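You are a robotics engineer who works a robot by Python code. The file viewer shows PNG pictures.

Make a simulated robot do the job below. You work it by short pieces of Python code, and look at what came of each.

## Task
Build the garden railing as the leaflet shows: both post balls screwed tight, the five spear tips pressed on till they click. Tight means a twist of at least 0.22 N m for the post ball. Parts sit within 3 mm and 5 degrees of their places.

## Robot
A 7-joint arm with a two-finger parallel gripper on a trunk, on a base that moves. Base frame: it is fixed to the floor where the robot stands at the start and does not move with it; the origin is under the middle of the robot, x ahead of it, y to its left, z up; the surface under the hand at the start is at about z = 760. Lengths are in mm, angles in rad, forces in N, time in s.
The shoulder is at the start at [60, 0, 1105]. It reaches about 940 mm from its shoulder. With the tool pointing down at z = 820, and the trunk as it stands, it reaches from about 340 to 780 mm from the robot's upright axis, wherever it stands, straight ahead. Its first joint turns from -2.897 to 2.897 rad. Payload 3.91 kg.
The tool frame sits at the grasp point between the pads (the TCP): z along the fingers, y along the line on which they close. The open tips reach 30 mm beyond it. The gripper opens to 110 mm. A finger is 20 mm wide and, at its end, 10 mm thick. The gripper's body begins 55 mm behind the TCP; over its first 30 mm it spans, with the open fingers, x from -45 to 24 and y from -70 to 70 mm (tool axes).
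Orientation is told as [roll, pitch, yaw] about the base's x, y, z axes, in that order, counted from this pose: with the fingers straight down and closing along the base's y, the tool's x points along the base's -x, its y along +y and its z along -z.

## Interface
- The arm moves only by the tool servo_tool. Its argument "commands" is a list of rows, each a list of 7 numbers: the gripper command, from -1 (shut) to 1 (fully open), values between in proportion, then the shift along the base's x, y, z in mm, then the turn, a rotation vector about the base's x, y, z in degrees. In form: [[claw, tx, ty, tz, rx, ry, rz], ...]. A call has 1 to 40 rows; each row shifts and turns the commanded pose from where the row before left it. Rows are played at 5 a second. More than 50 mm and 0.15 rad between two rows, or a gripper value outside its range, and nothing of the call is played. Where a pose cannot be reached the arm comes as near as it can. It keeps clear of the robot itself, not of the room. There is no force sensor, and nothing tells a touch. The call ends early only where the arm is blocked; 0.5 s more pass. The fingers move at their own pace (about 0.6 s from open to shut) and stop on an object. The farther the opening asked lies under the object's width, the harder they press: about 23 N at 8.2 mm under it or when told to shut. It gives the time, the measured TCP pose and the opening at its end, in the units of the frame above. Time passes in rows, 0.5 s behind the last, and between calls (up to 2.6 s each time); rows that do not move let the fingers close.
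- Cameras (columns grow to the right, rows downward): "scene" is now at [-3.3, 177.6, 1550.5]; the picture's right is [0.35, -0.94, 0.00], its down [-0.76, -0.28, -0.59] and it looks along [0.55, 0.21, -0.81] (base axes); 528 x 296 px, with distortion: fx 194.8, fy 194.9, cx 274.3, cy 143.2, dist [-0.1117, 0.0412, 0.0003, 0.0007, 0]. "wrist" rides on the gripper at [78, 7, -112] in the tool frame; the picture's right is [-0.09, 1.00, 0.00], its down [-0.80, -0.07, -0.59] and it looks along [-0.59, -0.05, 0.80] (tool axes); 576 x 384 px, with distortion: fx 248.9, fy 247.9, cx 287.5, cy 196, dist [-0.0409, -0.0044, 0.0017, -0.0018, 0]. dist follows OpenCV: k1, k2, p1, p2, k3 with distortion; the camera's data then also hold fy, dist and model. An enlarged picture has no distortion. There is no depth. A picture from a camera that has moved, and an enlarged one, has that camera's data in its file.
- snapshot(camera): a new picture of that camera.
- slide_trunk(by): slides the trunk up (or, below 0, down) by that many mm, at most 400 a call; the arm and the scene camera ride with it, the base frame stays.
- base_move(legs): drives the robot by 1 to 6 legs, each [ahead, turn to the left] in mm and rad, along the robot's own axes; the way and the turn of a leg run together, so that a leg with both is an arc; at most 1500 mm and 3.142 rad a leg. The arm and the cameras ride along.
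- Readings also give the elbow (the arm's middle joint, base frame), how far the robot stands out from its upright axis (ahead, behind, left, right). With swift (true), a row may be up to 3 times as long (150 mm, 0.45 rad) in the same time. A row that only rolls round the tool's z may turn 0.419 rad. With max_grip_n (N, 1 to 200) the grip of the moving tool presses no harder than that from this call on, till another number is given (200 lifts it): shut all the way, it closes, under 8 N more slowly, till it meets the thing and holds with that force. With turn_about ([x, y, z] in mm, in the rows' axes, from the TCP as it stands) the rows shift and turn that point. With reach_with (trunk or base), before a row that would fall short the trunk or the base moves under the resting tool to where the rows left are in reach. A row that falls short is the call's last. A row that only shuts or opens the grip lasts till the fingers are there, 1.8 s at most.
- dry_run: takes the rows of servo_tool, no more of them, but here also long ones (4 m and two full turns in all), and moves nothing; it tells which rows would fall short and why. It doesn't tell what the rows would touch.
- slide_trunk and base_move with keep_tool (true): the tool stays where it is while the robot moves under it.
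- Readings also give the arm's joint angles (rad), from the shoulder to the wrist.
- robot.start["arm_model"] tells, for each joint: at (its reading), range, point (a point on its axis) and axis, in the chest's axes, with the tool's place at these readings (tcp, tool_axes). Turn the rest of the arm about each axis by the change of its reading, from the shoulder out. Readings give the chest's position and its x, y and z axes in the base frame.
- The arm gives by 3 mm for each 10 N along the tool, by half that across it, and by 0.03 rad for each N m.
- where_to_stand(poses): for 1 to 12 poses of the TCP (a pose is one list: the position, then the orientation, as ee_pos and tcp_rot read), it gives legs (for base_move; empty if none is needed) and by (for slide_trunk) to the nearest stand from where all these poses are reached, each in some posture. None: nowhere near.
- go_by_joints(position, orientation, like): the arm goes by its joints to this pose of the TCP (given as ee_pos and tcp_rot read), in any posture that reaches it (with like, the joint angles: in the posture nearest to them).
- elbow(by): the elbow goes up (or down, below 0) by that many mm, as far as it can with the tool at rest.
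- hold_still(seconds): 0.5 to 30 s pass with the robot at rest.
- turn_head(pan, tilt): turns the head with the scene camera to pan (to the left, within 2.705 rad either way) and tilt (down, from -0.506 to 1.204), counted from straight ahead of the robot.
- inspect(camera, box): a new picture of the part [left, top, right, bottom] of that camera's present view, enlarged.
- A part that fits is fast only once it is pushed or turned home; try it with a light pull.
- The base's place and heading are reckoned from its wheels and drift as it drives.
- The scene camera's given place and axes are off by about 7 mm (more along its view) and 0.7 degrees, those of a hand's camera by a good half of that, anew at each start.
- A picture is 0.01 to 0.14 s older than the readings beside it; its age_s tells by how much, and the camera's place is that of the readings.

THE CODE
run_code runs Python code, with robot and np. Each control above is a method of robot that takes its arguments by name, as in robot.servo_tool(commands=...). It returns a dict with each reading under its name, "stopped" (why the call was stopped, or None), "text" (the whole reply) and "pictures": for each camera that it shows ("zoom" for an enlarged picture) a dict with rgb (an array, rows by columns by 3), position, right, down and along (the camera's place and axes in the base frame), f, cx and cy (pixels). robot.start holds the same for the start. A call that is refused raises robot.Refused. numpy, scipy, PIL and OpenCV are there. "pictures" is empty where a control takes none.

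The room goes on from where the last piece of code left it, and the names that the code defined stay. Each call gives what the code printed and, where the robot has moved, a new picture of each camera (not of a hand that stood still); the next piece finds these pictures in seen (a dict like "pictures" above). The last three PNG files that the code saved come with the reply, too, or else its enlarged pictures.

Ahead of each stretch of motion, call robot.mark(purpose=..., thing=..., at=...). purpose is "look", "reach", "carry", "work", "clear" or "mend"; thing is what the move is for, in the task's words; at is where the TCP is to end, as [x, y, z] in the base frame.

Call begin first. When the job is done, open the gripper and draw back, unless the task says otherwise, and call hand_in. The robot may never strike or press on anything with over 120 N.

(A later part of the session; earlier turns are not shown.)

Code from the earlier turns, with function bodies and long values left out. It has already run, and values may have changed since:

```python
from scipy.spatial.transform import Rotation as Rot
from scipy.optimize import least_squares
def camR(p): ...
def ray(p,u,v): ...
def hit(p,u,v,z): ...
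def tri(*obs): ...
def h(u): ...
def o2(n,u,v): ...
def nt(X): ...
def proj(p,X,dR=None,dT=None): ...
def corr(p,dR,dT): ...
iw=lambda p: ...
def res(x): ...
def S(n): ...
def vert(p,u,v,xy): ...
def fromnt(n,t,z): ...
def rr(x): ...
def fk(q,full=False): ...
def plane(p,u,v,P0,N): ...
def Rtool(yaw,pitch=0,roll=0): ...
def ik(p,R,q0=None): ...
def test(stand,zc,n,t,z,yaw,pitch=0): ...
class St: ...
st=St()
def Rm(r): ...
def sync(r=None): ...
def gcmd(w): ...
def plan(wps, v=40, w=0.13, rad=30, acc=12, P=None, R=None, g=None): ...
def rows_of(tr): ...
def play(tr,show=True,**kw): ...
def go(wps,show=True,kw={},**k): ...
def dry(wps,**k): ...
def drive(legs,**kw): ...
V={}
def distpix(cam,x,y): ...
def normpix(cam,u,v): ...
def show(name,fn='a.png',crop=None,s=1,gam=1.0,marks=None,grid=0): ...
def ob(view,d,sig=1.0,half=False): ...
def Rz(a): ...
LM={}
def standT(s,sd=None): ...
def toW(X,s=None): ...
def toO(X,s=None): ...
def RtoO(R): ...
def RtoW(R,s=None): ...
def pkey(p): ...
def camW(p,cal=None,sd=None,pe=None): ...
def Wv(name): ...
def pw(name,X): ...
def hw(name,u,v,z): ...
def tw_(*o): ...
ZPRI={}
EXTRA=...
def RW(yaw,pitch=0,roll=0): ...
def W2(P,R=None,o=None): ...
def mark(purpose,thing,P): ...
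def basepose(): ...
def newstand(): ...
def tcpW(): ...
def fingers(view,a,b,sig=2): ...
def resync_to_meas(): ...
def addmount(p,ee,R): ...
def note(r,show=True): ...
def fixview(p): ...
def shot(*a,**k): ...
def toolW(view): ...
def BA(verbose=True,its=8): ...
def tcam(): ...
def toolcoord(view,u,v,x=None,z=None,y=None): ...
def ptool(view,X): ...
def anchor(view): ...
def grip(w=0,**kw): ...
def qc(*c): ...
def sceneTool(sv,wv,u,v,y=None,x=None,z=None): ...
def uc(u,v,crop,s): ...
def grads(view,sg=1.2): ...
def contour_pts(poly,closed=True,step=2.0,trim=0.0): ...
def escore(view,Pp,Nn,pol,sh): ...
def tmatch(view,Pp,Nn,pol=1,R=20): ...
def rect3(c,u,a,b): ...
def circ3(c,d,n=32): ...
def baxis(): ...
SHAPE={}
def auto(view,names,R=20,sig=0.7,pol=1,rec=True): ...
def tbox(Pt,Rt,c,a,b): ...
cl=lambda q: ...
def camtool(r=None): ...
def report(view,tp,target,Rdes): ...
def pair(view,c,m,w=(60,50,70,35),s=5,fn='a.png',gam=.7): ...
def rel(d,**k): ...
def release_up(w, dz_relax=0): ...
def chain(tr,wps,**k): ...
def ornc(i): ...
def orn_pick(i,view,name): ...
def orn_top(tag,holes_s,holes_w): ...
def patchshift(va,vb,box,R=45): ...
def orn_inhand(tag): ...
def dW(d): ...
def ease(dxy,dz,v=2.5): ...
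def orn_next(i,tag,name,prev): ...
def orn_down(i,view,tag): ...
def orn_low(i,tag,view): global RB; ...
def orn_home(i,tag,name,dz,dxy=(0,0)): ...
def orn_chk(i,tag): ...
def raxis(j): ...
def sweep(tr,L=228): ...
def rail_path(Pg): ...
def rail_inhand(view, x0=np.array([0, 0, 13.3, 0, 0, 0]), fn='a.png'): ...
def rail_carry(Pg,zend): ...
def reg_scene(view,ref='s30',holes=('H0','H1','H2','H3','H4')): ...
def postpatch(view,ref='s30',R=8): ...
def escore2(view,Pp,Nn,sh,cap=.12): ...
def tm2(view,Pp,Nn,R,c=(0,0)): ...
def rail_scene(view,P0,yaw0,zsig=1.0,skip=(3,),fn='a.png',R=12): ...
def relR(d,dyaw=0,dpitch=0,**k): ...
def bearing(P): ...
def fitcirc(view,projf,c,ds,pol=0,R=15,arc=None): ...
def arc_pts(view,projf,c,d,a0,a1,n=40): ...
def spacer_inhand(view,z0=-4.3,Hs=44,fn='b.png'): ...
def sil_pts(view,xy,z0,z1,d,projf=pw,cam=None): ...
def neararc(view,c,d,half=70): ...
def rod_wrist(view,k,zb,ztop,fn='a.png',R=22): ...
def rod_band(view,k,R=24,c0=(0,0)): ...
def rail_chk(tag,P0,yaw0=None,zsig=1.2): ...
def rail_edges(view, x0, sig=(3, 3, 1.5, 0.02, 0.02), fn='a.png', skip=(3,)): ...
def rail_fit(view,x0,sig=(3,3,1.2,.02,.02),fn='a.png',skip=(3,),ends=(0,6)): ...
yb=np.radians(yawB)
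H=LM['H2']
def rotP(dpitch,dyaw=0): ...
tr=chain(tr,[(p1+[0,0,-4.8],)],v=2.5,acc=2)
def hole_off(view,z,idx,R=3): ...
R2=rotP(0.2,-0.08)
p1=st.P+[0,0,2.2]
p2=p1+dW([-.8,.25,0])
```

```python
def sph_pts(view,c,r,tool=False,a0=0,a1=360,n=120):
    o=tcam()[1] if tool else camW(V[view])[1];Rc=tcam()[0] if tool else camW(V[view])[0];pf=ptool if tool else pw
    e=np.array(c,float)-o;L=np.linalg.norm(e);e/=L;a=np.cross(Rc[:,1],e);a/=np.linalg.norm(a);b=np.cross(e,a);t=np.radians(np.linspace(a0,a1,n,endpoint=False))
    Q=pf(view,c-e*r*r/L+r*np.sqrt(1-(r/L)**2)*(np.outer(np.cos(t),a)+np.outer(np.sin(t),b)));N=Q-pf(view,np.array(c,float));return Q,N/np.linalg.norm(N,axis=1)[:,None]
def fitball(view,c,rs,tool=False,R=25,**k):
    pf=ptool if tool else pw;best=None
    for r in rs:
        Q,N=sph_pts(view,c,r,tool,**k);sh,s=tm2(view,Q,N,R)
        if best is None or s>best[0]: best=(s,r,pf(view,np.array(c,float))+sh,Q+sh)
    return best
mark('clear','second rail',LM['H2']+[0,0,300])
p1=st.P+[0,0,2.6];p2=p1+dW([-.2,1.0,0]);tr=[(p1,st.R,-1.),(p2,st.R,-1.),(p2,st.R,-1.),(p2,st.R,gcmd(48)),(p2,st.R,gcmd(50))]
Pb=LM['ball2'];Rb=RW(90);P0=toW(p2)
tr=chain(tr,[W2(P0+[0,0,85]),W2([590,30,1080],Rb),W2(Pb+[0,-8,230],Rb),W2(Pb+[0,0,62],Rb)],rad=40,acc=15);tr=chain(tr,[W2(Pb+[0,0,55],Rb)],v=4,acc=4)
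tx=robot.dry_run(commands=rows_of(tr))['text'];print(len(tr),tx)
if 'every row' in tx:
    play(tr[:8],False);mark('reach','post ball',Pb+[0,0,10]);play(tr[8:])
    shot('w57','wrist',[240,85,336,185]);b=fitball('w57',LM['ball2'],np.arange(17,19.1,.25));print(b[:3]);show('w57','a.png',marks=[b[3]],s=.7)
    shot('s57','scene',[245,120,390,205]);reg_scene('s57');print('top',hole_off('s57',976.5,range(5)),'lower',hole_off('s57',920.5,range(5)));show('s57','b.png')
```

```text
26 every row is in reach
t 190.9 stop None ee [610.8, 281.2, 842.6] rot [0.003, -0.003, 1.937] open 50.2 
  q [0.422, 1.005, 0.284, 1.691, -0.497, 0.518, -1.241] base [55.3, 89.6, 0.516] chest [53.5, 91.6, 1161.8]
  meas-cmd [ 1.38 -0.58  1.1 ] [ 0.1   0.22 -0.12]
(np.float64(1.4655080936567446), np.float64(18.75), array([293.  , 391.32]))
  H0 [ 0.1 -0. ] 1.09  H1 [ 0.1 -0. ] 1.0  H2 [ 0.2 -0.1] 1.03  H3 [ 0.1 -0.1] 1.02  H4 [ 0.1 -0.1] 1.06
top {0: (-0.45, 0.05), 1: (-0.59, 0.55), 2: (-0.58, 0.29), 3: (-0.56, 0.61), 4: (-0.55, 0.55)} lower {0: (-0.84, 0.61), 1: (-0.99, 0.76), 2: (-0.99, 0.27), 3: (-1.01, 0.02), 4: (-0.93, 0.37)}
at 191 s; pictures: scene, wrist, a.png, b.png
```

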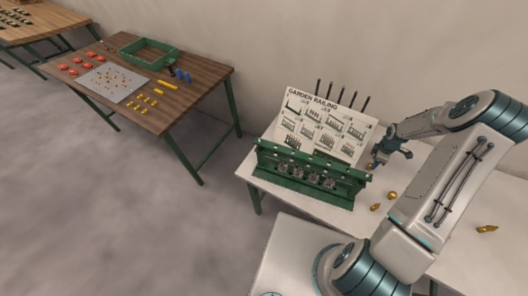

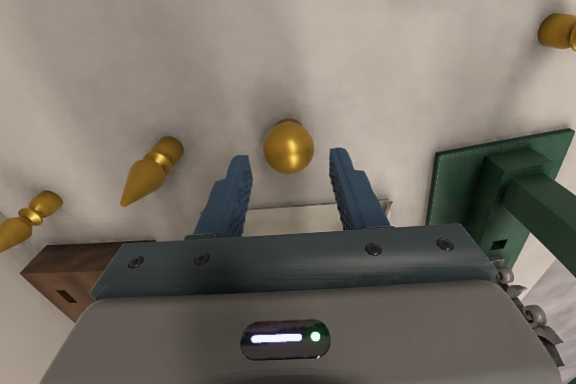

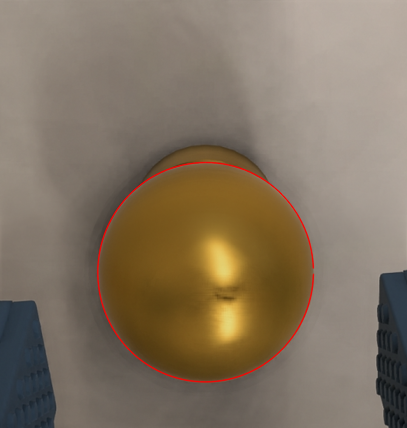

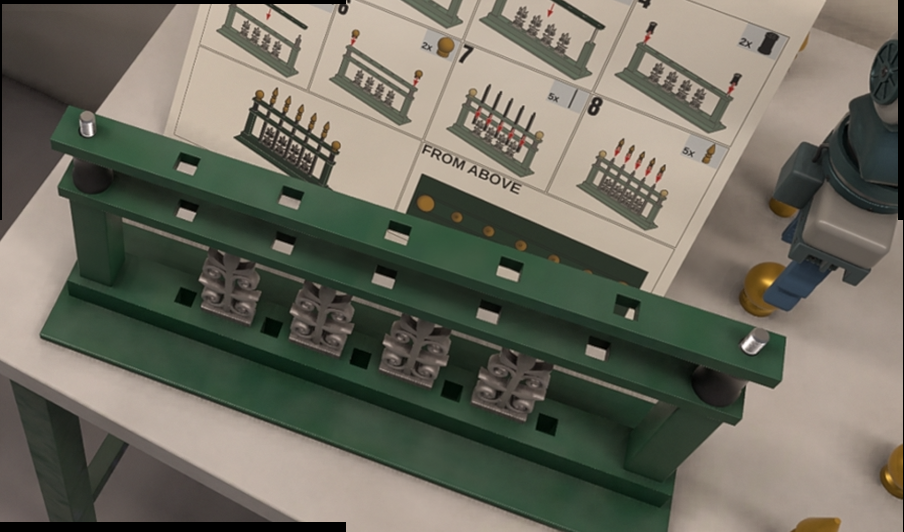

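```python
b=fitball('w57',LM['ball2'],np.arange(18.5,19.3,.1),R=25);print(b[:3]);RBALL=b[1]
ob('w57',dict(ball2=b[2]),.7);BA(False);Pt,Rt=toolW('w57');print(Rt.T@(LM['ball2']-Pt),LM['ball2'],np.degrees(Rot.from_matrix(Rt@Rb.T).as_rotvec()))
for d in(25,26,27,28):
    cb=np.r_[LM['ball2'][:2],760.5];Q,N=neararc('w57',cb,d,50);print(d,tm2('w57',Q,N,8))
Rc=st.R.copy();anchor('w57');st.R=Rot.from_matrix([Rc,st.R]).mean().as_matrix()
Pg=LM['ball2']+[0,0,10]
tr=plan([W2(Pg+[0,0,6],Rb,48)],v=18,acc=8);tr=chain(tr,[W2(Pg,Rb,46)],v=3,acc=3);tr.append((tr[-1][0],tr[-1][1],-1.0));r=play(tr)
shot('w58','wrist',[240,120,336,238]);b=fitball('w58',np.array([0,0,10.]),[RBALL],tool=True,R=30);print(toolcoord('w58',*b[2],z=10));show('w58','a.png',marks=[b[3]],s=.8)
```

```text
(np.float64(1.4408649628914594), np.float64(18.700000000000003), array([292.9, 391. ]))
[-0.4  -0.93 55.84] [670.53  42.31 785.73] [ 0.08  0.11 -0.28]
25 (array([-1.2,  8.6]), np.float64(1.0877652873804349))
26 (array([ 2.3, -8.7]), np.float64(1.6263374671898412))
27 (array([ 0.6, -5. ]), np.float64(1.801852824359115))
28 (array([ 0.6, -0.7]), np.float64(1.831672594920215))
t 193.0 stop None ee [608.4, 281.7, 796.9] rot [0.002, 0.008, 1.937] open 33.0 
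  q [0.384, 1.1, 0.241, 1.651, -0.52, 0.456, -1.215] base [55.3, 89.6, 0.516] chest [53.4, 91.6, 1161.8]
  meas-cmd [-1.75 -0.13  1.17] [-0.47 -0.06 -0.12]
[ 1.06 -0.   10.  ]
at 193 s; pictures: scene, wrist, a.png
```

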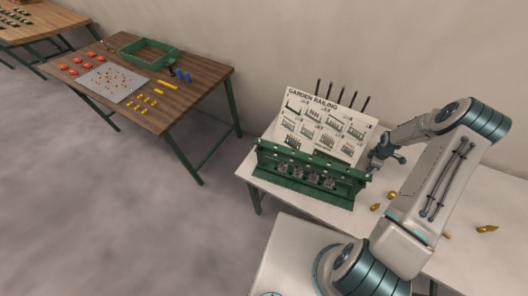

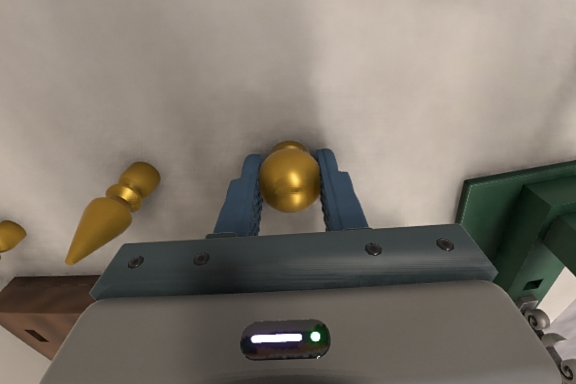

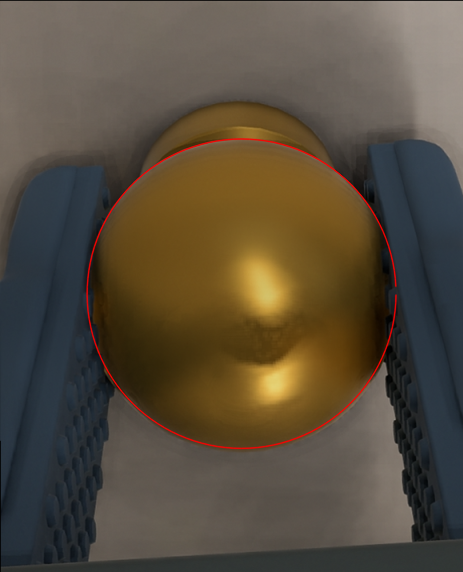

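```python
def ball_inhand(view,fn=None,z0=10):
    best=None
    b=fitball(view,np.array([0,0,float(z0)]),[RBALL],tool=True,R=30)
    for z in np.arange(z0-4,z0+4.1,.25):
        c=toolcoord(view,*b[2],z=z);Qs=[sph_pts(view,c,RBALL,True,a0,a0+120,50) for a0 in(30,210)];Q=np.vstack([q[0] for q in Qs]);N=np.vstack([q[1] for q in Qs]);sh,s=tm2(view,Q,N,1.5)
        if best is None or s>best[0]: best=(s,toolcoord(view,*(ptool(view,c)+sh),z=z),Q+sh)
    c=best[1];cb=c+[0,0,25.3];Q,N=arc_pts(view,ptool,cb,28,-45,45);sh,s=tm2(view,Q,N,14);cb=toolcoord(view,*(ptool(view,cb)+sh),z=cb[2])
    print('ball centre',c,'neck bottom',cb,round(s,2))
    if fn: show(view,fn,s=.6,marks=[best[2][:50],best[2][50:],Q+sh])
    return c,cb
bc,bb=ball_inhand('w58')
for i in range(5):
    k='T%d'%i;LM[k]=np.r_[LM['H%d'%i][:2]+[-.55,.45],976.5];ZPRI[k]=(976.5,1.0);SHAPE[k]=lambda c:rect3(c,baxis(),14.6,14.6)
def auto2(view,names,R=20,sig=.7,joint=True):
    H_,W_=V[view]['rgb'].shape[:2];C={}
    for k in names:
        poly=pw(view,SHAPE[k](LM[k]))
        if poly.min()>=0 and poly[:,0].max()<W_ and poly[:,1].max()<H_: C[k]=contour_pts(poly,step=1.5,trim=.1 if len(poly)==4 else 0)
    if not C: return []
    sh,_=tm2(view,np.vstack([a for a,b in C.values()]),np.vstack([b for a,b in C.values()]),R);m=[]
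    for k,cc in C.items():
        s_,sc=tm2(view,*cc,min(R,3),sh);ob(view,{k:pw(view,LM[k])+s_},sig);m.append(pw(view,cl(SHAPE[k](LM[k])))+s_);print(' ',k,s_.round(1),round(sc,2),end='')
    print();return m
TS=['T%d'%i for i in range(5)];auto2('s57',TS,R=2,sig=.5);EXTRA.append((TS,.1))
tgt=LM['rodL'];RS=RW(236);Pe=tgt-RS@bb;mark('carry','post ball',tgt+[0,0,35])
tr=plan([W2(Pg+[0,0,20])],v=12,acc=6)
tr=chain(tr,[W2(Pg+[-10,-10,200],RW(90)),W2([560,110,1105],RW(125)),W2([455,400,1105],RW(205)),W2(Pe+[0,0,70],RS),W2(Pe+[0,0,52],RS)],rad=40,acc=14)
tr=chain(tr,[W2(Pe+[0,0,45],RS)],v=4,acc=4)
tx=robot.dry_run(commands=rows_of(tr[:40]))['text'];print(len(tr),tx)
if 'every row' in tx:
    play(tr);shot('w59','wrist',[170,10,400,238],sc=4.5);show('w59','a.png',marks=[pw('w59',cl(circ3(LM['rodL'],8))),pw('w59',cl(SHAPE['T4'](LM['T4'])))],s=.9)
```

```text
ball centre [1.06 0.   9.75] neck bottom [ 1.08 -0.27 35.05] 1.62
  T0 [0.7 0.4] 2.13  T1 [-0.2  0.2] 2.34  T2 [0.2 0.4] 2.49  T3 [-0.2  0.3] 2.3  T4 [-0.1  0.2] 2.42
32 every row is in reach
t 199.9 stop None ee [212.5, 625.6, 1073.0] rot [-0.002, 0.002, -1.796] open 33.0 
  q [-0.133, 0.773, 1.037, 1.749, -0.752, 1.072, -2.534] base [55.3, 89.6, 0.516] chest [53.3, 91.7, 1161.8]
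  meas-cmd [-0.03  1.13  0.43] [ 0.14  0.09 -0.  ]
at 200 s; pictures: scene, wrist, a.png
```

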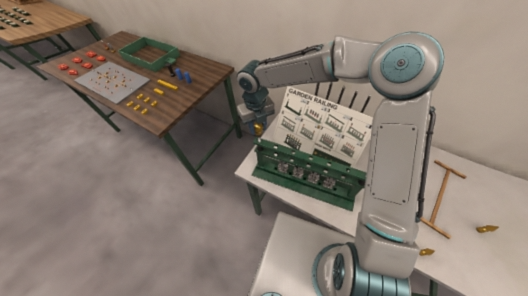

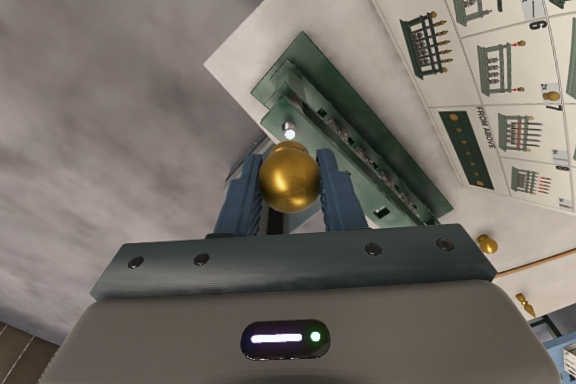

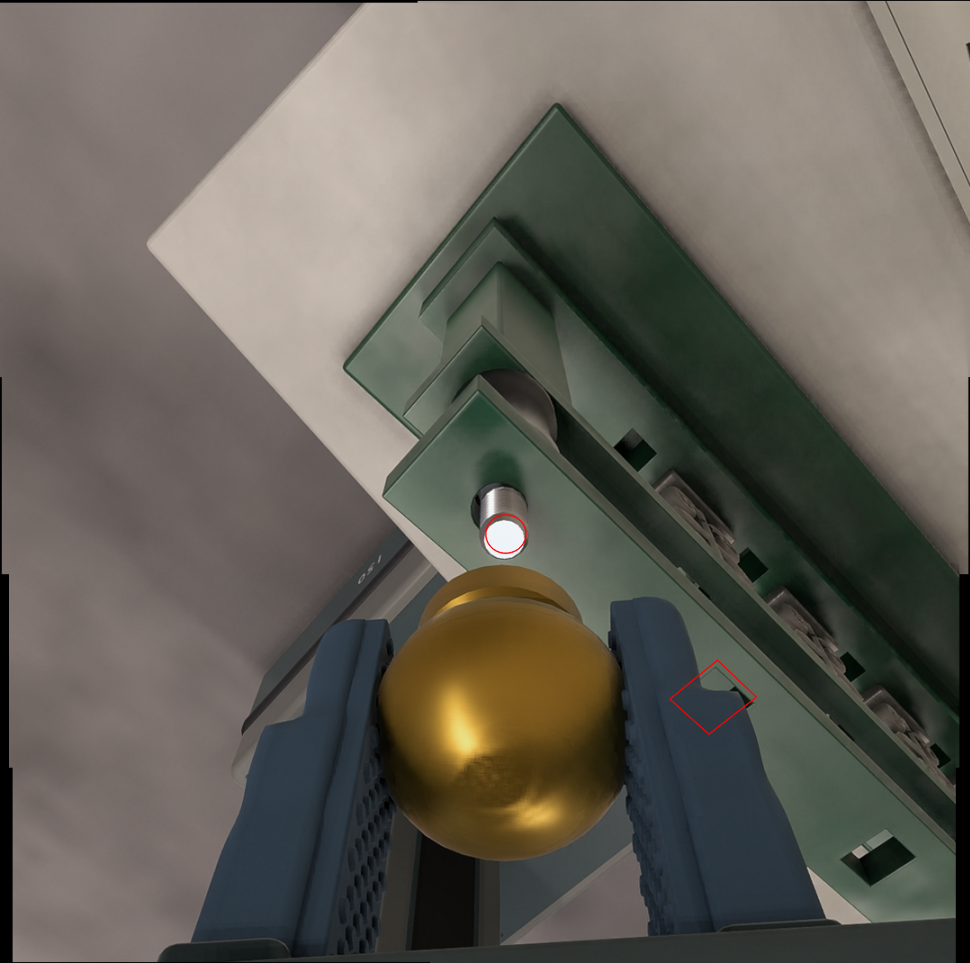

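```python
b=fitcirc('w59',pw,LM['rodL'],[7.8,8,8.2],-1,10);print(b)
s9=lambda u,v:((u+.5)/.9-.5,(v+.5)/.9-.5)
ob('w59',dict(rodL=b[2]),.5);ob('w59',dict(plFL=s9(343.5,368),plBL=s9(556,104)),2);BA(False)
auto2('w59',['H4'],R=4);auto2('w59',['T3'],R=4);BA()
u_=baxis();v_=np.array([u_[1],-u_[0],0])
def corner_pts(view,c,d1,d2,L=18):
    A=contour_pts(pw(view,[c+2*d1,c+L*d1]),False,1.5);B=contour_pts(pw(view,[c+2*d2,c+L*d2]),False,1.5);return np.vstack([A[0],B[0]]),np.vstack([A[1],B[1]])
print([hw('w59',*s9(*a),976.5)-LM['rodL'] for a in [(478,390),(385,497)]],20*u_+15*v_,20*u_-15*v_)
Pt,Rt=toolW('w59');bc,bb=ball_inhand('w59');print('neck-rod',Pt+Rt@bb-LM['rodL'],np.degrees(Rot.from_matrix(Rt@RS.T).as_rotvec()),'true-cmd',Pt-toW(st.P))
```

```text
(np.float64(1.3138206145643425), 8, array([559.91, 599.15]))
  H4 [ 3.1 -3.4] 1.98
  T3 [0.4 2.1] 2.4
scene [-1.05  0.16 -0.06] [5.55 2.62 9.06] +- [0.07 0.07 0.07] [1.13 1.1  1.19]
wrist [-0.08  0.06 -0.1 ] [-1.74 -1.54 -1.04] +- [0.05 0.07 0.08] [0.29 0.28 0.55]
stand 10 [-1.12  0.46] 0.86 rms {'s54': 0.1, 's55': 0.1, 's56': 0.1, 'w57': 0.0, 's57': 0.1, 'w59': 2.0}
big []
[array([ 11.32,  22.27, -15.74]), array([-17.69,  17.86, -15.74])] [12.15 21.85 -0.  ] [-17.57  17.78  -0.  ]
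ball centre [1.33 0.04 9.25] neck bottom [ 1.31 -0.17 34.55] 2.16
neck-rod [-0.21  0.78 45.07] [ 0.15  0.12 -0.07] true-cmd [-0.91  0.52 -0.7 ]
at 200 s; pictures: none, as the robot has not moved
```

```python
for k,c in(('cBL',(478,390)),('cFL',(385,497))):
    X=hw('w59',*s9(*c),976.5);sg=1 if k=='cBL' else -1
    Q,N=corner_pts('w59',X,-u_,-sg*v_);sh,s=tm2('w59',Q,N,2);LM[k]=hw('w59',*(pw('w59',X)+sh),976.5);ob('w59',{k:pw('w59',LM[k])},.6);ZPRI[k]=(976.5,1.);TS.append(k)
def corners(view,ks,R=20):
    u_=baxis();v_=np.array([u_[1],-u_[0],0]);C={k:corner_pts(view,LM[k],(-u_ if k[2]=='L' else u_),(-v_ if k[1]=='B' else v_),14) for k in ks}
    sh,_=tm2(view,np.vstack([a for a,b in C.values()]),np.vstack([b for a,b in C.values()]),R);m=[]
    for k,cc in C.items():
        s_,sc=tm2(view,*cc,2,sh);ob(view,{k:pw(view,LM[k])+s_},.8);m+=[cc[0][:len(cc[0])//2]+s_,pw(view,LM[k])+s_];print(' ',k,s_.round(1),round(sc,2),end='')
    print();return m
p1=st.P+dW([.2,-.6,-36]);tr=plan([(p1,)],v=14,acc=6);tr=chain(tr,[(p1+[0,0,-6],)],v=3,acc=3);play(tr)
shot('w60','wrist',[215,70,360,238],sc=5);m=corners('w60',['cBL']);BA(False,4)
Pt,Rt=toolW('w60');bc,bb=ball_inhand('w60');print('neck-rod',Pt+Rt@bb-LM['rodL'],np.degrees(Rot.from_matrix(Rt@RS.T).as_rotvec()));show('w60','a.png',marks=m,s=.8)
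shot('s60','scene',[222,115,310,164]);cb=Pt+Rt@bc;b=fitball('s60',cb,[RBALL],R=5,a0=30,a1=150);print('scene ball shift',b[2]-pw('s60',cb));show('s60','b.png',s=2,marks=[b[3]])
```

```text
t 201.6 stop None ee [213.5, 624.0, 1031.4] rot [-0.002, 0.002, -1.796] open 33.0 
  q [-0.155, 0.838, 0.995, 1.777, -0.827, 1.005, -2.485] base [55.3, 89.6, 0.516] chest [53.4, 91.7, 1162.3]
  meas-cmd [0.56 0.02 0.83] [ 0.14  0.09 -0.  ]
  cBL [ 4.3 14.2] 2.16
ball centre [1.38 0.07 9.25] neck bottom [ 1.4  -0.13 34.55] 2.31
neck-rod [0.5  0.41 3.98] [ 0.05  0.03 -0.04]
scene ball shift [1.  3.6]
at 202 s; pictures: scene, wrist, a.png, b.png
```

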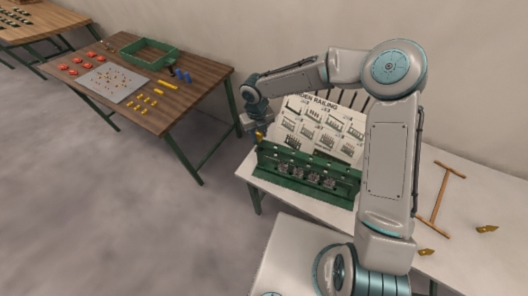

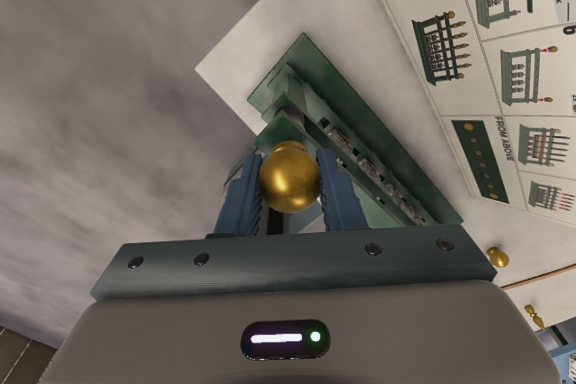

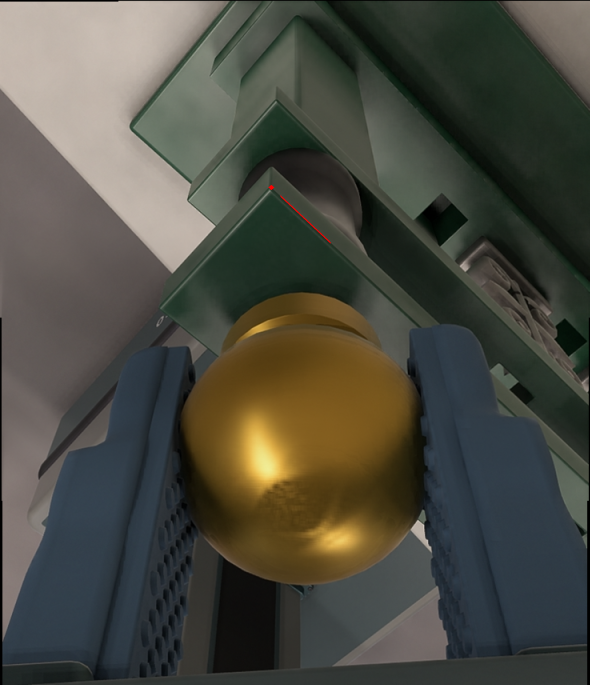

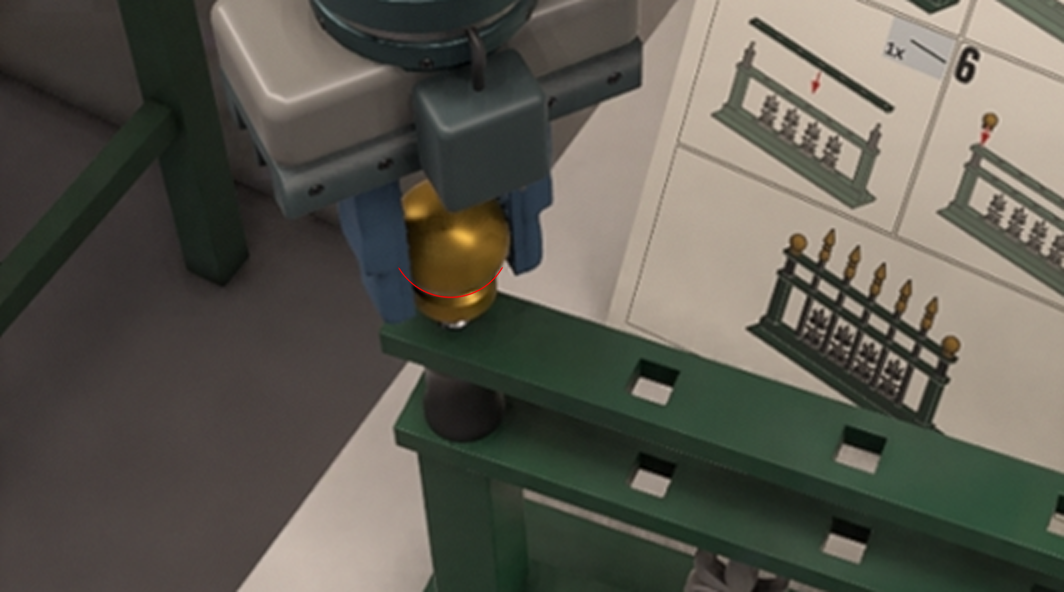

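```python
mark('work','post ball',LM['rodL']+[0,0,20])
ease([-.3,-.3],-9,v=2.5)
def ball_chk(tag,k,cs,fn='a.png',box=[215,70,360,238]):
    shot('w'+tag,'wrist',box,sc=5);m=corners('w'+tag,cs);BA(False,4)
    Pt,Rt=toolW('w'+tag);bc,bb=ball_inhand('w'+tag);print('neck-rod',Pt+Rt@bb-LM[k],'true-cmd',Pt-toW(st.P))
    if fn: show('w'+tag,fn,marks=m,s=.6)
    return bc,bb
bc,bb=ball_chk('61','rodL',['cBL'])
```

```text
t 203.1 stop None ee [212.5, 624.8, 1021.8] rot [0.003, 0.003, -1.797] open 33.3 
  q [-0.166, 0.85, 0.979, 1.784, -0.845, 0.988, -2.471] base [55.3, 89.6, 0.516] chest [53.3, 91.9, 1163.5]
  meas-cmd [-0.26  1.2   0.23] [ 0.13 -0.21 -0.06]
  cBL [ 1.9 -3.3] 2.11
ball centre [1.41 0.06 9.25] neck bottom [ 1.6  -0.08 34.55] 2.48
neck-rod [ 0.68  1.14 -5.33] true-cmd [-0.38  1.33 -0.05]
at 203 s; pictures: scene, wrist, a.png
```

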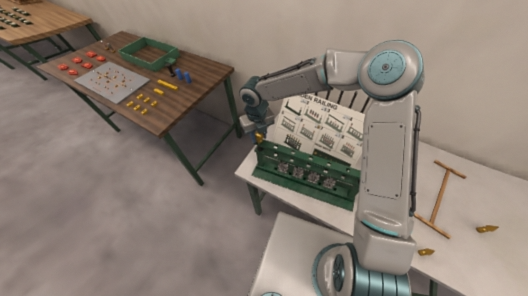

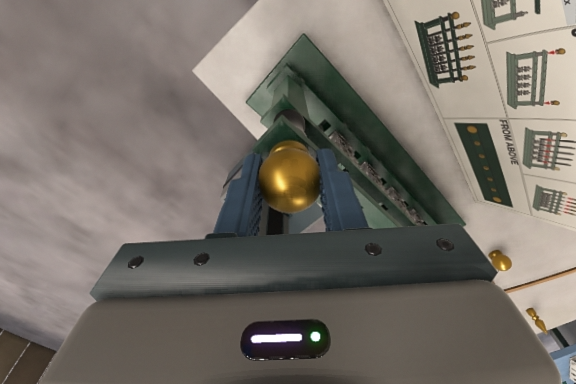

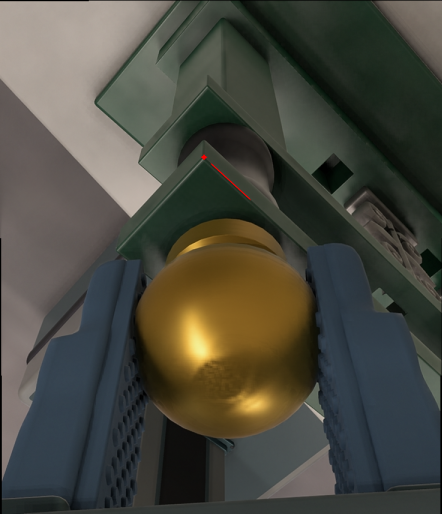

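```python
rel([-.3,-.6,-7],v=2.5,acc=2)
bc,bb=ball_chk('62','rodL',['cBL'])
```

```text
t 204.1 stop None ee [212.6, 624.8, 1021.8] rot [0.0, 0.007, -1.796] open 33.1 
  q [-0.168, 0.852, 0.977, 1.782, -0.846, 0.986, -2.471] base [55.3, 89.6, 0.515] chest [54.5, 90.3, 1163.2]
  meas-cmd [-0.1   1.87  7.23] [ 0.39 -0.09 -0.  ]
  cBL [3.  9.1] 2.1
ball centre [1.41 0.08 9.5 ] neck bottom [ 1.54  0.11 34.8 ] 2.48
neck-rod [ 1.12  1.35 -5.66] true-cmd [0.16 2.03 6.89]
at 204 s; pictures: scene, wrist, a.png
```

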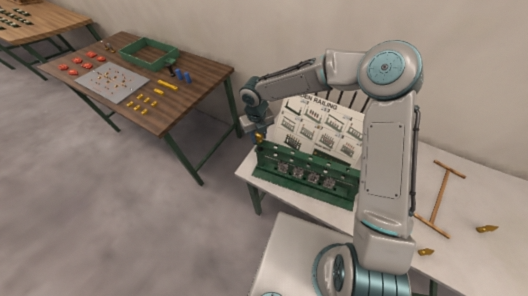

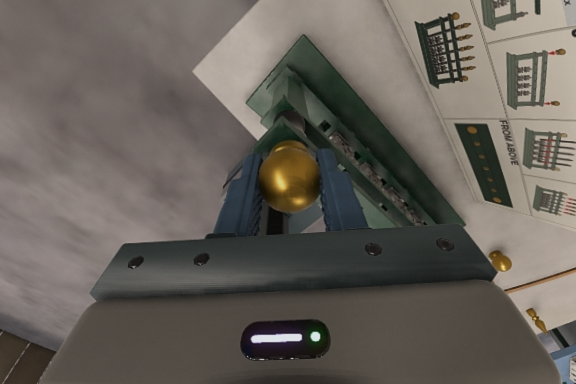

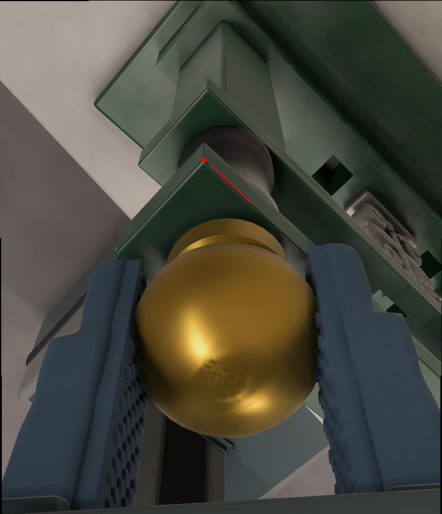

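```python
def twist_tr(ang,dz=0,off=(0,0,0),step=.145,P=None,R=None,g=None):
    P=st.P if P is None else P;R=st.R if R is None else R;g=st.g if g is None else g
    C=P+R@np.array(off,float);n=int(np.ceil(abs(ang)/step));out=[]
    for i in range(1,n+1):
        Ri=Rz(ang*i/n)@R;out.append((C+[0,0,dz*i/n]-Ri@np.array(off,float),Ri,g))
    return out
p1=st.P+[0,0,4.3];tr=[(p1,st.R,-1.0)]+twist_tr(-5.2,-1.5,off=(1.4,0,0),P=p1)
tx=robot.dry_run(commands=rows_of(tr))['text'];print(len(tr),tx)
if 'every row' in tx:
    z0=st.r['ee_pos'][2];play(tr)
    shot('w63','wrist',[190,40,390,238],sc=4);print(ball_inhand('w63'));show('w63','a.png',s=.7)
    shot('s63','scene',[222,115,310,164]);show('s63','b.png',s=1.5)
```

```text
37 every row is in reach
t 211.9 stop None ee [213.6, 625.8, 1020.2] rot [0.001, 0.004, -0.718] open 33.1 
  q [-1.035, 0.618, -0.26, 1.784, 0.225, 0.766, 1.894] base [55.3, 89.6, 0.516] chest [54.4, 91.4, 1162.3]
  meas-cmd [-0.47  2.42  2.83] [ 0.19  0.14 -0.3 ]
ball centre [1.44 0.02 9.5 ] neck bottom [ 1.47  0.09 34.8 ] 2.16
(array([1.44, 0.02, 9.5 ]), array([ 1.47,  0.09, 34.8 ]))
at 212 s; pictures: scene, wrist, a.png, b.png
```

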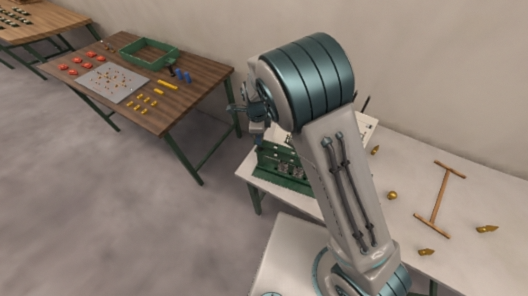

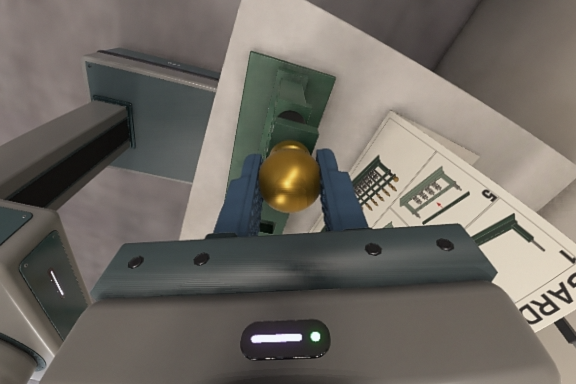

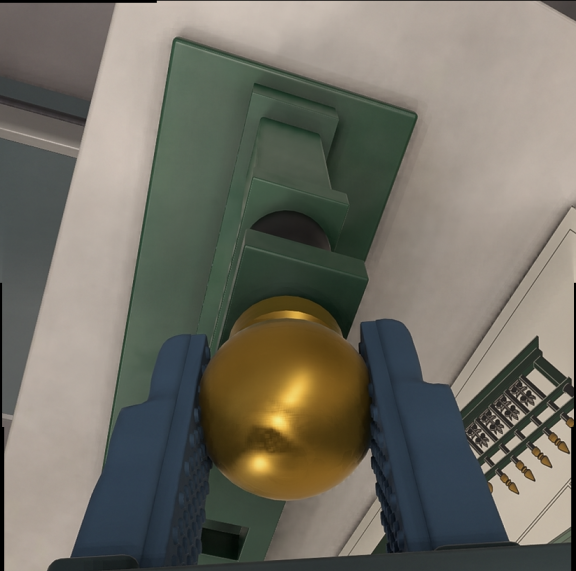

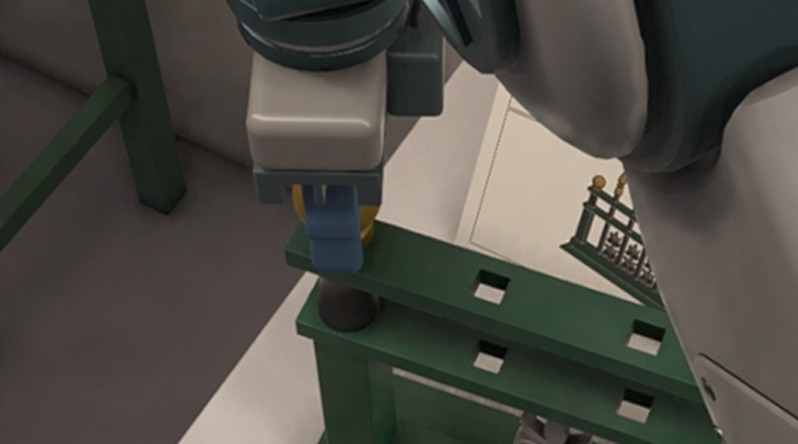

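```python
def ball_free(tag,z0=10):
    shot('w'+tag,'wrist',[240,120,336,238]);return ball_inhand('w'+tag,z0=z0)
tr=twist_tr(-(2*np.pi-5.2),-.3,off=(1.4,0,0));P_,R_,_=tr[-1]
C=P_+R_@np.array([1.4,0,0]);tr+=[(P_+[0,0,2.5],R_,gcmd(48)),(C+[0,0,2.0],R_,gcmd(48))]
tr+=twist_tr(2*np.pi,0,step=.419,P=C+[0,0,2.0],R=R_,g=gcmd(48))
tx=robot.dry_run(commands=rows_of(tr))['text'];print(len(tr),tx)
if 'every row' in tx:
    play(tr[:8]);play(tr[8:])
    bc,bb=ball_chk('64','rodL',['cBL'])
```

```text
25 every row is in reach
t 213.8 stop None ee [213.2, 625.6, 1020.0] rot [0.001, 0.008, -1.802] open 33.1 
  q [-1.234, 0.665, -0.531, 1.787, 0.449, 0.803, 2.805] base [55.3, 89.6, 0.516] chest [54.6, 91.6, 1162.3]
  meas-cmd [0.5  2.67 2.93] [ 0.43 -0.16 -0.35]
t 217.6 stop None ee [213.0, 624.6, 1020.3] rot [0.002, 0.004, -1.797] open 48.0 
  q [-0.169, 0.848, 0.974, 1.784, -0.843, 0.984, -2.471] base [55.3, 89.6, 0.516] chest [54.5, 91.9, 1164.4]
  meas-cmd [-0.01  0.31  1.23] [ 0.2  -0.16 -0.06]
  cBL [-1.9 -6.8] 2.12
ball centre [ 1.82  0.19 10.5 ] neck bottom [ 1.89  0.2  35.8 ] 2.48
neck-rod [ 1.05  1.27 -7.62] true-cmd [-0.95  0.74  1.41]
at 218 s; pictures: scene, wrist, a.png
```

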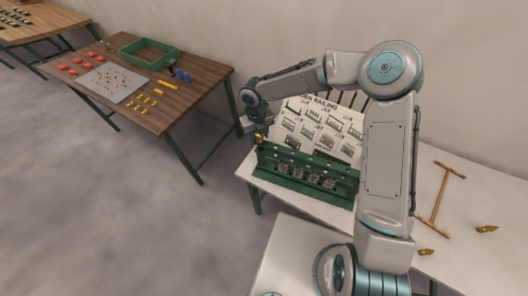

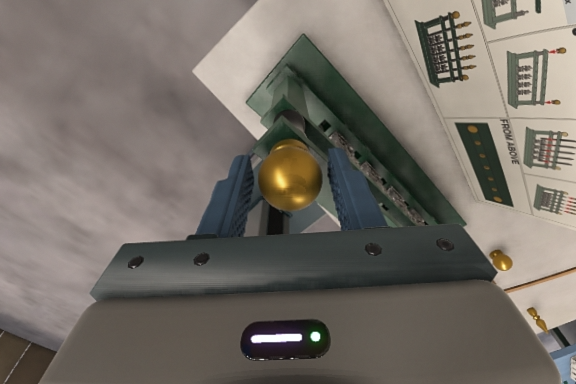

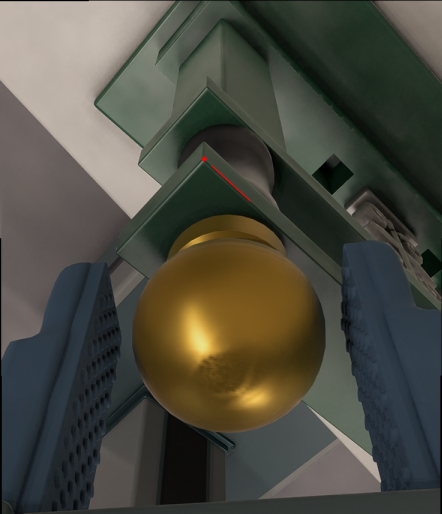

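```python
m=corners('w63',['cBL','cFL']);BA(False,4);Pt,Rt=toolW('w63');bc3,bb3=ball_inhand('w63');print('neck-rod',Pt+Rt@bb3-LM['rodL'],Rt[:,0],LM['cBL']-LM['rodL'],LM['cFL']-LM['rodL'])
for v2 in('w60','w61','w62','w64'):
    Pt,Rt=toolW(v2);print(v2,Pt-LM['rodL'],Pt+Rt@ball_inhand(v2)[1]-LM['rodL'])
show('w63','a.png',marks=m,crop=(250,250,600,520),s=2)
```

```text
cBL [-3.4  8.2] 2.11  cFL [-2.9  8.1] 2.02
ball centre [1.46 0.05 9.5 ] neck bottom [ 1.49  0.12 34.8 ] 2.16
neck-rod [-0.55  1.5  -6.96] [-0.47  0.88  0.01] [ 11.61  22.34 -15.64] [-18.16  17.91 -15.65]
ball centre [1.41 0.08 9.25] neck bottom [ 1.41 -0.12 34.55] 2.31
w60 [-0.18 -0.87 38.51] [0.49 0.39 3.96]
ball centre [1.45 0.09 9.25] neck bottom [ 1.62 -0.06 34.55] 2.47
w61 [-0.27 -0.25 29.21] [ 0.69  1.12 -5.34]
ball centre [1.42 0.11 9.5 ] neck bottom [ 1.54  0.12 34.8 ] 2.48
w62 [ 0.04  0.04 29.13] [ 1.12  1.34 -5.66]
ball centre [ 1.84  0.22 10.5 ] neck bottom [ 1.9   0.21 35.8 ] 2.48
w64 [-0.33 -0.21 28.17] [ 1.04  1.26 -7.63]
at 218 s; pictures: a.png
```

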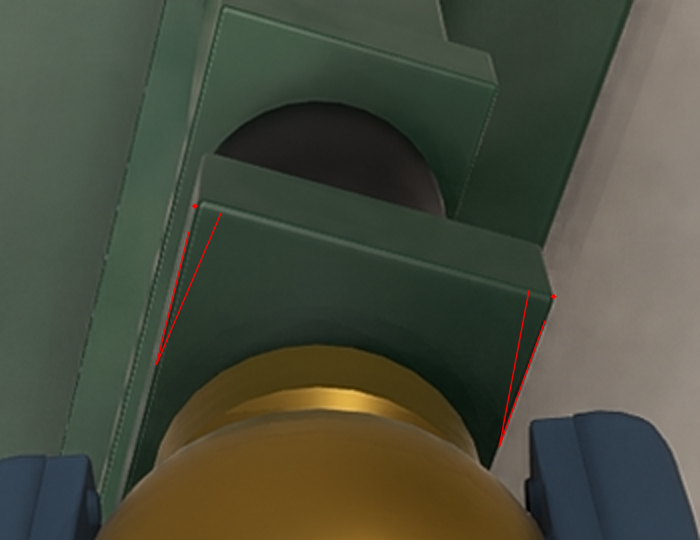

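```python
shot('s64','scene',[230,115,318,164]);m=auto2('s64',['T4','T3'],R=4,sig=.4);BA(False,4)
Pt,Rt=toolW('w64')
for z in(10.5,12,13,14):
    c=np.r_[LM['rodL'][:2],Pt[2]-z];Q,N=arc_pts('s64',pw,c-[0,0,25.3],28,180,330);print(z,tm2('s64',Q,N,4),toolcoord('w64',*ptool('w64',np.array([1.84,.22,10.5])),z=z))
for v2 in('s30','s25','s6','s13'):
    for k in('ball1','ball2'):
        c=pw(v2,LM[k]);Hh,Ww=V[v2]['rgb'].shape[:2]
        if 50<c[0]<Ww-50 and 50<c[1]<Hh-50 and not(v2=='s6' and k=='ball2'):
            b=fitball(v2,LM[k],np.arange(18,19.6,.1),R=3,a0=170,a1=400);print(v2,k,round(b[1],2),(b[2]-c).round(1),end=';')
b=fitball('w30',LM['ball1'],np.arange(18,19.6,.1),R=3);print('w30',b[1])
c=np.r_[LM['rodL'][:2],Pt[2]-12];q=pw('s64',c)
pair('s64',q,[pw('s64',cl(circ3(c-[0,0,25.3],28))),sph_pts('s64',c,19)[0]],w=(55,45,55,65),s=5)
```

```text
T4 [-0.1 -0. ] 2.25  T3 [ 0.2 -0.3] 2.19
10.5 (array([-0.6,  3.1]), np.float64(1.9329701751228654)) [ 1.84  0.22 10.5 ]
12 (array([-0.6,  1.7]), np.float64(1.9328028998879723)) [ 0.88  0.16 12.  ]
13 (array([-0.7,  0.8]), np.float64(1.9329523675365934)) [ 0.24  0.11 13.  ]
14 (array([-0.8, -0. ]), np.float64(1.9331904921760608)) [-0.4   0.07 14.  ]
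s30 ball1 18.2 [-0.4 -0.6];s30 ball2 18.1 [-0.8 -0.8];s25 ball2 18.2 [ 0.  -0.2];s6 ball1 18.7 [-1.1  0.6];s13 ball2 18.1 [ 0.1 -0.8];w30 18.70000000000001
at 218 s; pictures: a.png
```

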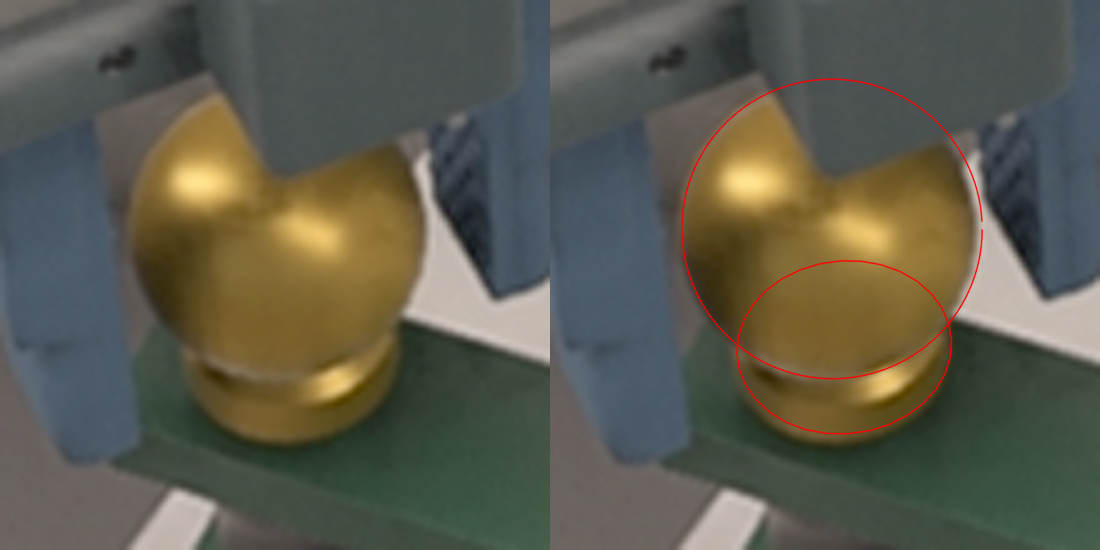

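```python
def stroke(ang=2*np.pi,press=2.5,show_=True):
    p=st.P-[0,0,press];tr=[(st.P,st.R,-1.0),(p,st.R,-1.0)]+twist_tr(-ang,0,step=.419,P=p,g=-1.0);return play(tr,show_)
def back(ang=2*np.pi,up=.5):
    p=st.P+[0,0,up];tr=[(p,st.R,gcmd(48)),(p,st.R,gcmd(48))]+twist_tr(ang,0,step=.419,P=p,g=gcmd(48));return play(tr)
def neck_scene(tag,k,z0):
    shot('s'+tag,'scene',[230,115,318,164] if k=='rodL' else [325,150,413,199]);auto2('s'+tag,['T4','T3'] if k=='rodL' else ['T0','T1'],R=4,sig=.4);BA(False,3)
    zs=np.arange(z0-5,z0+3,.1);s=[escore2('s'+tag,*neararc('s'+tag,np.r_[LM[k][:2],z],28,65),np.array([[-.7,0]]))[0] for z in zs];z=zs[np.argmax(s)];print('neck bottom z',round(z,1),round(max(s),2))
    q=pw('s'+tag,np.r_[LM[k][:2],z]);pair('s'+tag,q,[neararc('s'+tag,np.r_[LM[k][:2],z],28,65)[0],neararc('s'+tag,np.r_[LM[k][:2],976.5],28,65)[0]],w=(45,50,45,35),s=4);return z
stroke();back()
zn=neck_scene('65','rodL',980);shot('w65','wrist',[215,70,360,238],sc=5)
def neck_wrist(view,k,cs):
    corners(view,cs);BA(False,3);zs=np.arange(974,990,.1);s=[escore2(view,*neararc(view,np.r_[LM[k][:2],z],28,45),np.zeros((1,2)))[0] for z in zs];print(view,'neck z by wrist',round(zs[np.argmax(s)],1),round(max(s),2))
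for v2 in('w62','w64','w65'): neck_wrist(v2,'rodL',['cBL'])
```

```text
t 222.0 stop None ee [212.3, 626.4, 1019.2] rot [0.0, 0.002, -1.802] open 32.8 
  q [-1.237, 0.672, -0.536, 1.782, 0.454, 0.81, 2.801] base [55.3, 89.6, 0.516] chest [54.5, 91.6, 1164.5]
  meas-cmd [-0.71  2.11  2.63] [ 0.11 -0.03 -0.35]
t 226.1 stop None ee [211.2, 624.6, 1019.2] rot [-0.002, 0.005, -1.794] open 48.0 
  q [-0.169, 0.852, 0.974, 1.784, -0.845, 0.979, -2.473] base [55.3, 89.6, 0.516] chest [54.6, 91.9, 1164.1]
  meas-cmd [-1.81  0.31  2.13] [0.3  0.05 0.11]
  T4 [-0.  -0.1] 2.25  T3 [-0.  -0.2] 2.18
neck bottom z 979.8 1.98
  cBL [0.1 0.2] 2.1
w62 neck z by wrist 982.5 2.53
  cBL [-0.1 -0.1] 2.12
w64 neck z by wrist 980.8 2.52
  cBL [-5.3  4.6] 2.1
w65 neck z by wrist 979.3 2.41
at 226 s; pictures: scene, wrist, a.png
```

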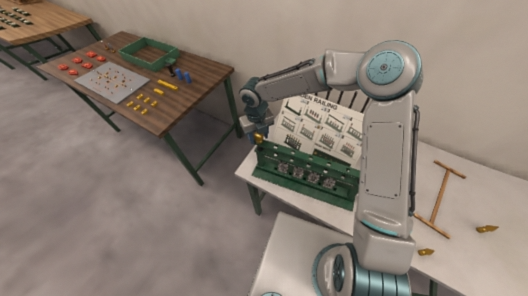

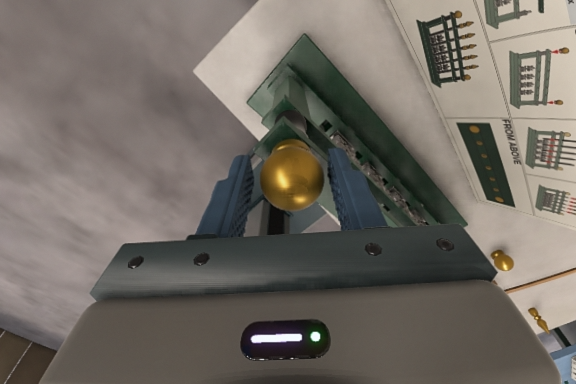

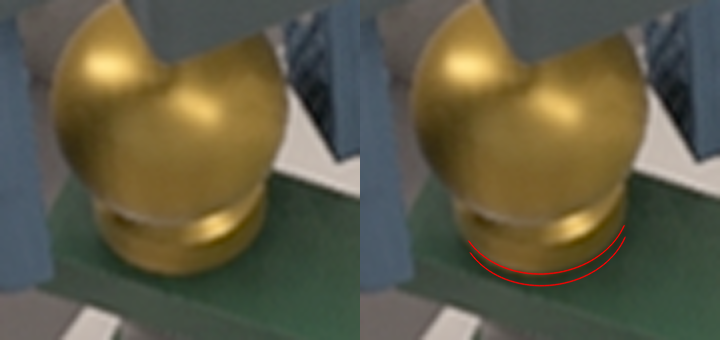

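```python
stroke(press=2.0);shot('w66e','wrist',[215,70,360,238],sc=5);back()
zn=neck_scene('66','rodL',978);shot('w66','wrist',[215,70,360,238],sc=5);neck_wrist('w66','rodL',['cBL'])
```

```text
t 230.4 stop None ee [212.0, 624.2, 1018.2] rot [-0.003, 0.008, -1.808] open 33.2 
  q [-1.237, 0.672, -0.536, 1.787, 0.463, 0.801, 2.801] base [55.3, 89.6, 0.516] chest [54.7, 91.4, 1164.1]
  meas-cmd [-1.01 -0.09  3.13] [ 0.49  0.06 -0.69]
t 234.5 stop None ee [210.7, 624.9, 1019.3] rot [0.003, 0.007, -1.792] open 48.1 
  q [-0.171, 0.852, 0.972, 1.787, -0.852, 0.977, -2.468] base [55.3, 89.6, 0.516] chest [55.0, 92.6, 1162.8]
  meas-cmd [-2.31  0.61  3.73] [ 0.35 -0.26  0.23]
  T4 [-0.7 -0. ] 2.26  T3 [-0.6 -0.1] 2.21
neck bottom z 978.4 1.85
  cBL [-1.2  8.2] 2.12
w66 neck z by wrist 977.4 2.26
at 234 s; pictures: scene, wrist, a.png
```

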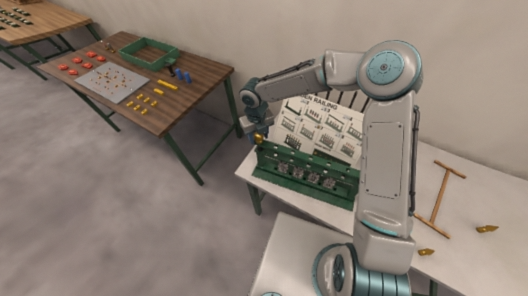

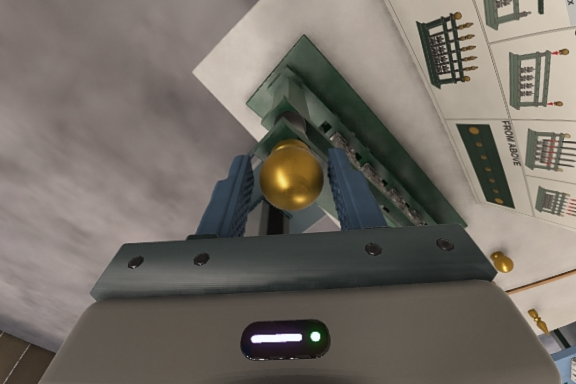

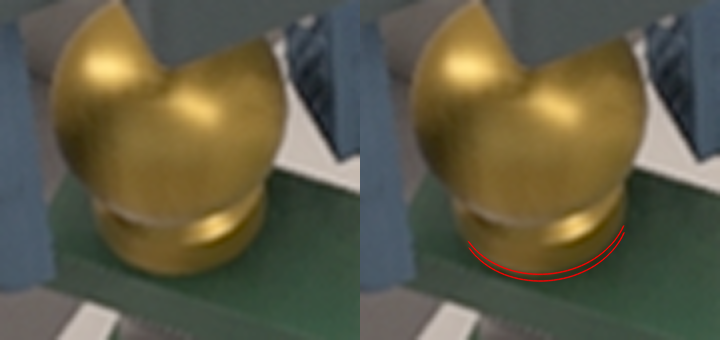

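```python
def vis_rot(va,vb,k='rodL',pts=None,R=25):
    # rigid turn of the camera about the vertical between two near pictures, from patches of the scene
    A=V[va];P_=[];D_=[]
    for X in pts:
        c=pw(va,X);x0,y0=int(c[0])-22,int(c[1])-22
        if x0<0 or y0<0 or x0+44>A['rgb'].shape[1] or y0+44>A['rgb'].shape[0]: continue
        d,s=patchshift(va,vb,(x0,y0,x0+44,y0+44),R=R)
        if s>.85: P_.append(np.array(X,float));D_.append(d)
    P_=np.array(P_);D_=np.array(D_);Rc,o=camW(A);c0=np.r_[LM[k][:2],1003]
    def f(x):
        Rr=Rot.from_rotvec(x[:3]).as_matrix();c=(P_-(c0+Rr@(o-c0)+x[3:]))@(Rr@Rc);c1=(P_-o)@Rc
        return np.r_[((c[:,:2]/c[:,2:]-c1[:,:2]/c1[:,2:])*A['f']-D_).ravel()/.3,x[:3]/.02,x[3:]/3]
    s=least_squares(f,np.zeros(6),loss='soft_l1');C=np.linalg.inv(s.jac.T@s.jac)
    print(va,'->',vb,'n',len(P_),'rot deg',np.degrees(s.x[:3]),'+-',np.degrees(np.sqrt(C[2,2])).round(2),'shift',s.x[3:],'rms',np.sqrt(np.mean(s.fun[:-6]**2)).round(1));return s.x
stroke(press=1.5);shot('w67e','wrist',[215,70,360,238],sc=5);shot('w67f','wrist',[215,10,560,150],sc=4)
u_=baxis();v_=np.array([u_[1],-u_[0],0])
ptsL=[LM['cBL'],LM['cFL'],LM['cBL']-[0,0,56],LM['cFL']-[0,0,56],LM['plFL'],LM['H4']+7*u_+7*v_,LM['H4']-7*u_+7*v_,LM['H4']+7*u_-7*v_,np.r_[LM['rodL'][:2],792.5]+13*u_+13*v_]
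vis_rot('w66e','w67e',pts=ptsL);neck_wrist('w66e','rodL',['cBL']);neck_wrist('w67e','rodL',['cBL'])
```

```text
t 238.7 stop None ee [211.5, 625.7, 1017.9] rot [-0.002, 0.005, -1.801] open 33.2 
  q [-1.236, 0.675, -0.534, 1.785, 0.461, 0.803, 2.794] base [55.3, 89.6, 0.516] chest [55.1, 92.2, 1162.9]
  meas-cmd [-1.51  1.41  3.83] [ 0.3   0.05 -0.29]
w66e -> w67e n 9 rot deg [ 0.   -0.07  0.36] +- 0.04 shift [ 0.18  0.18 -0.62] rms 3.1
  cBL [ 1.1 -1.8] 2.09
w66e neck z by wrist 977.9 2.29
  cBL [ 6.7 10. ] 2.13
w67e neck z by wrist 976.2 1.89
at 239 s; pictures: scene, wrist, 619_zoom.png, 620_zoom.png, 621_zoom.png
```

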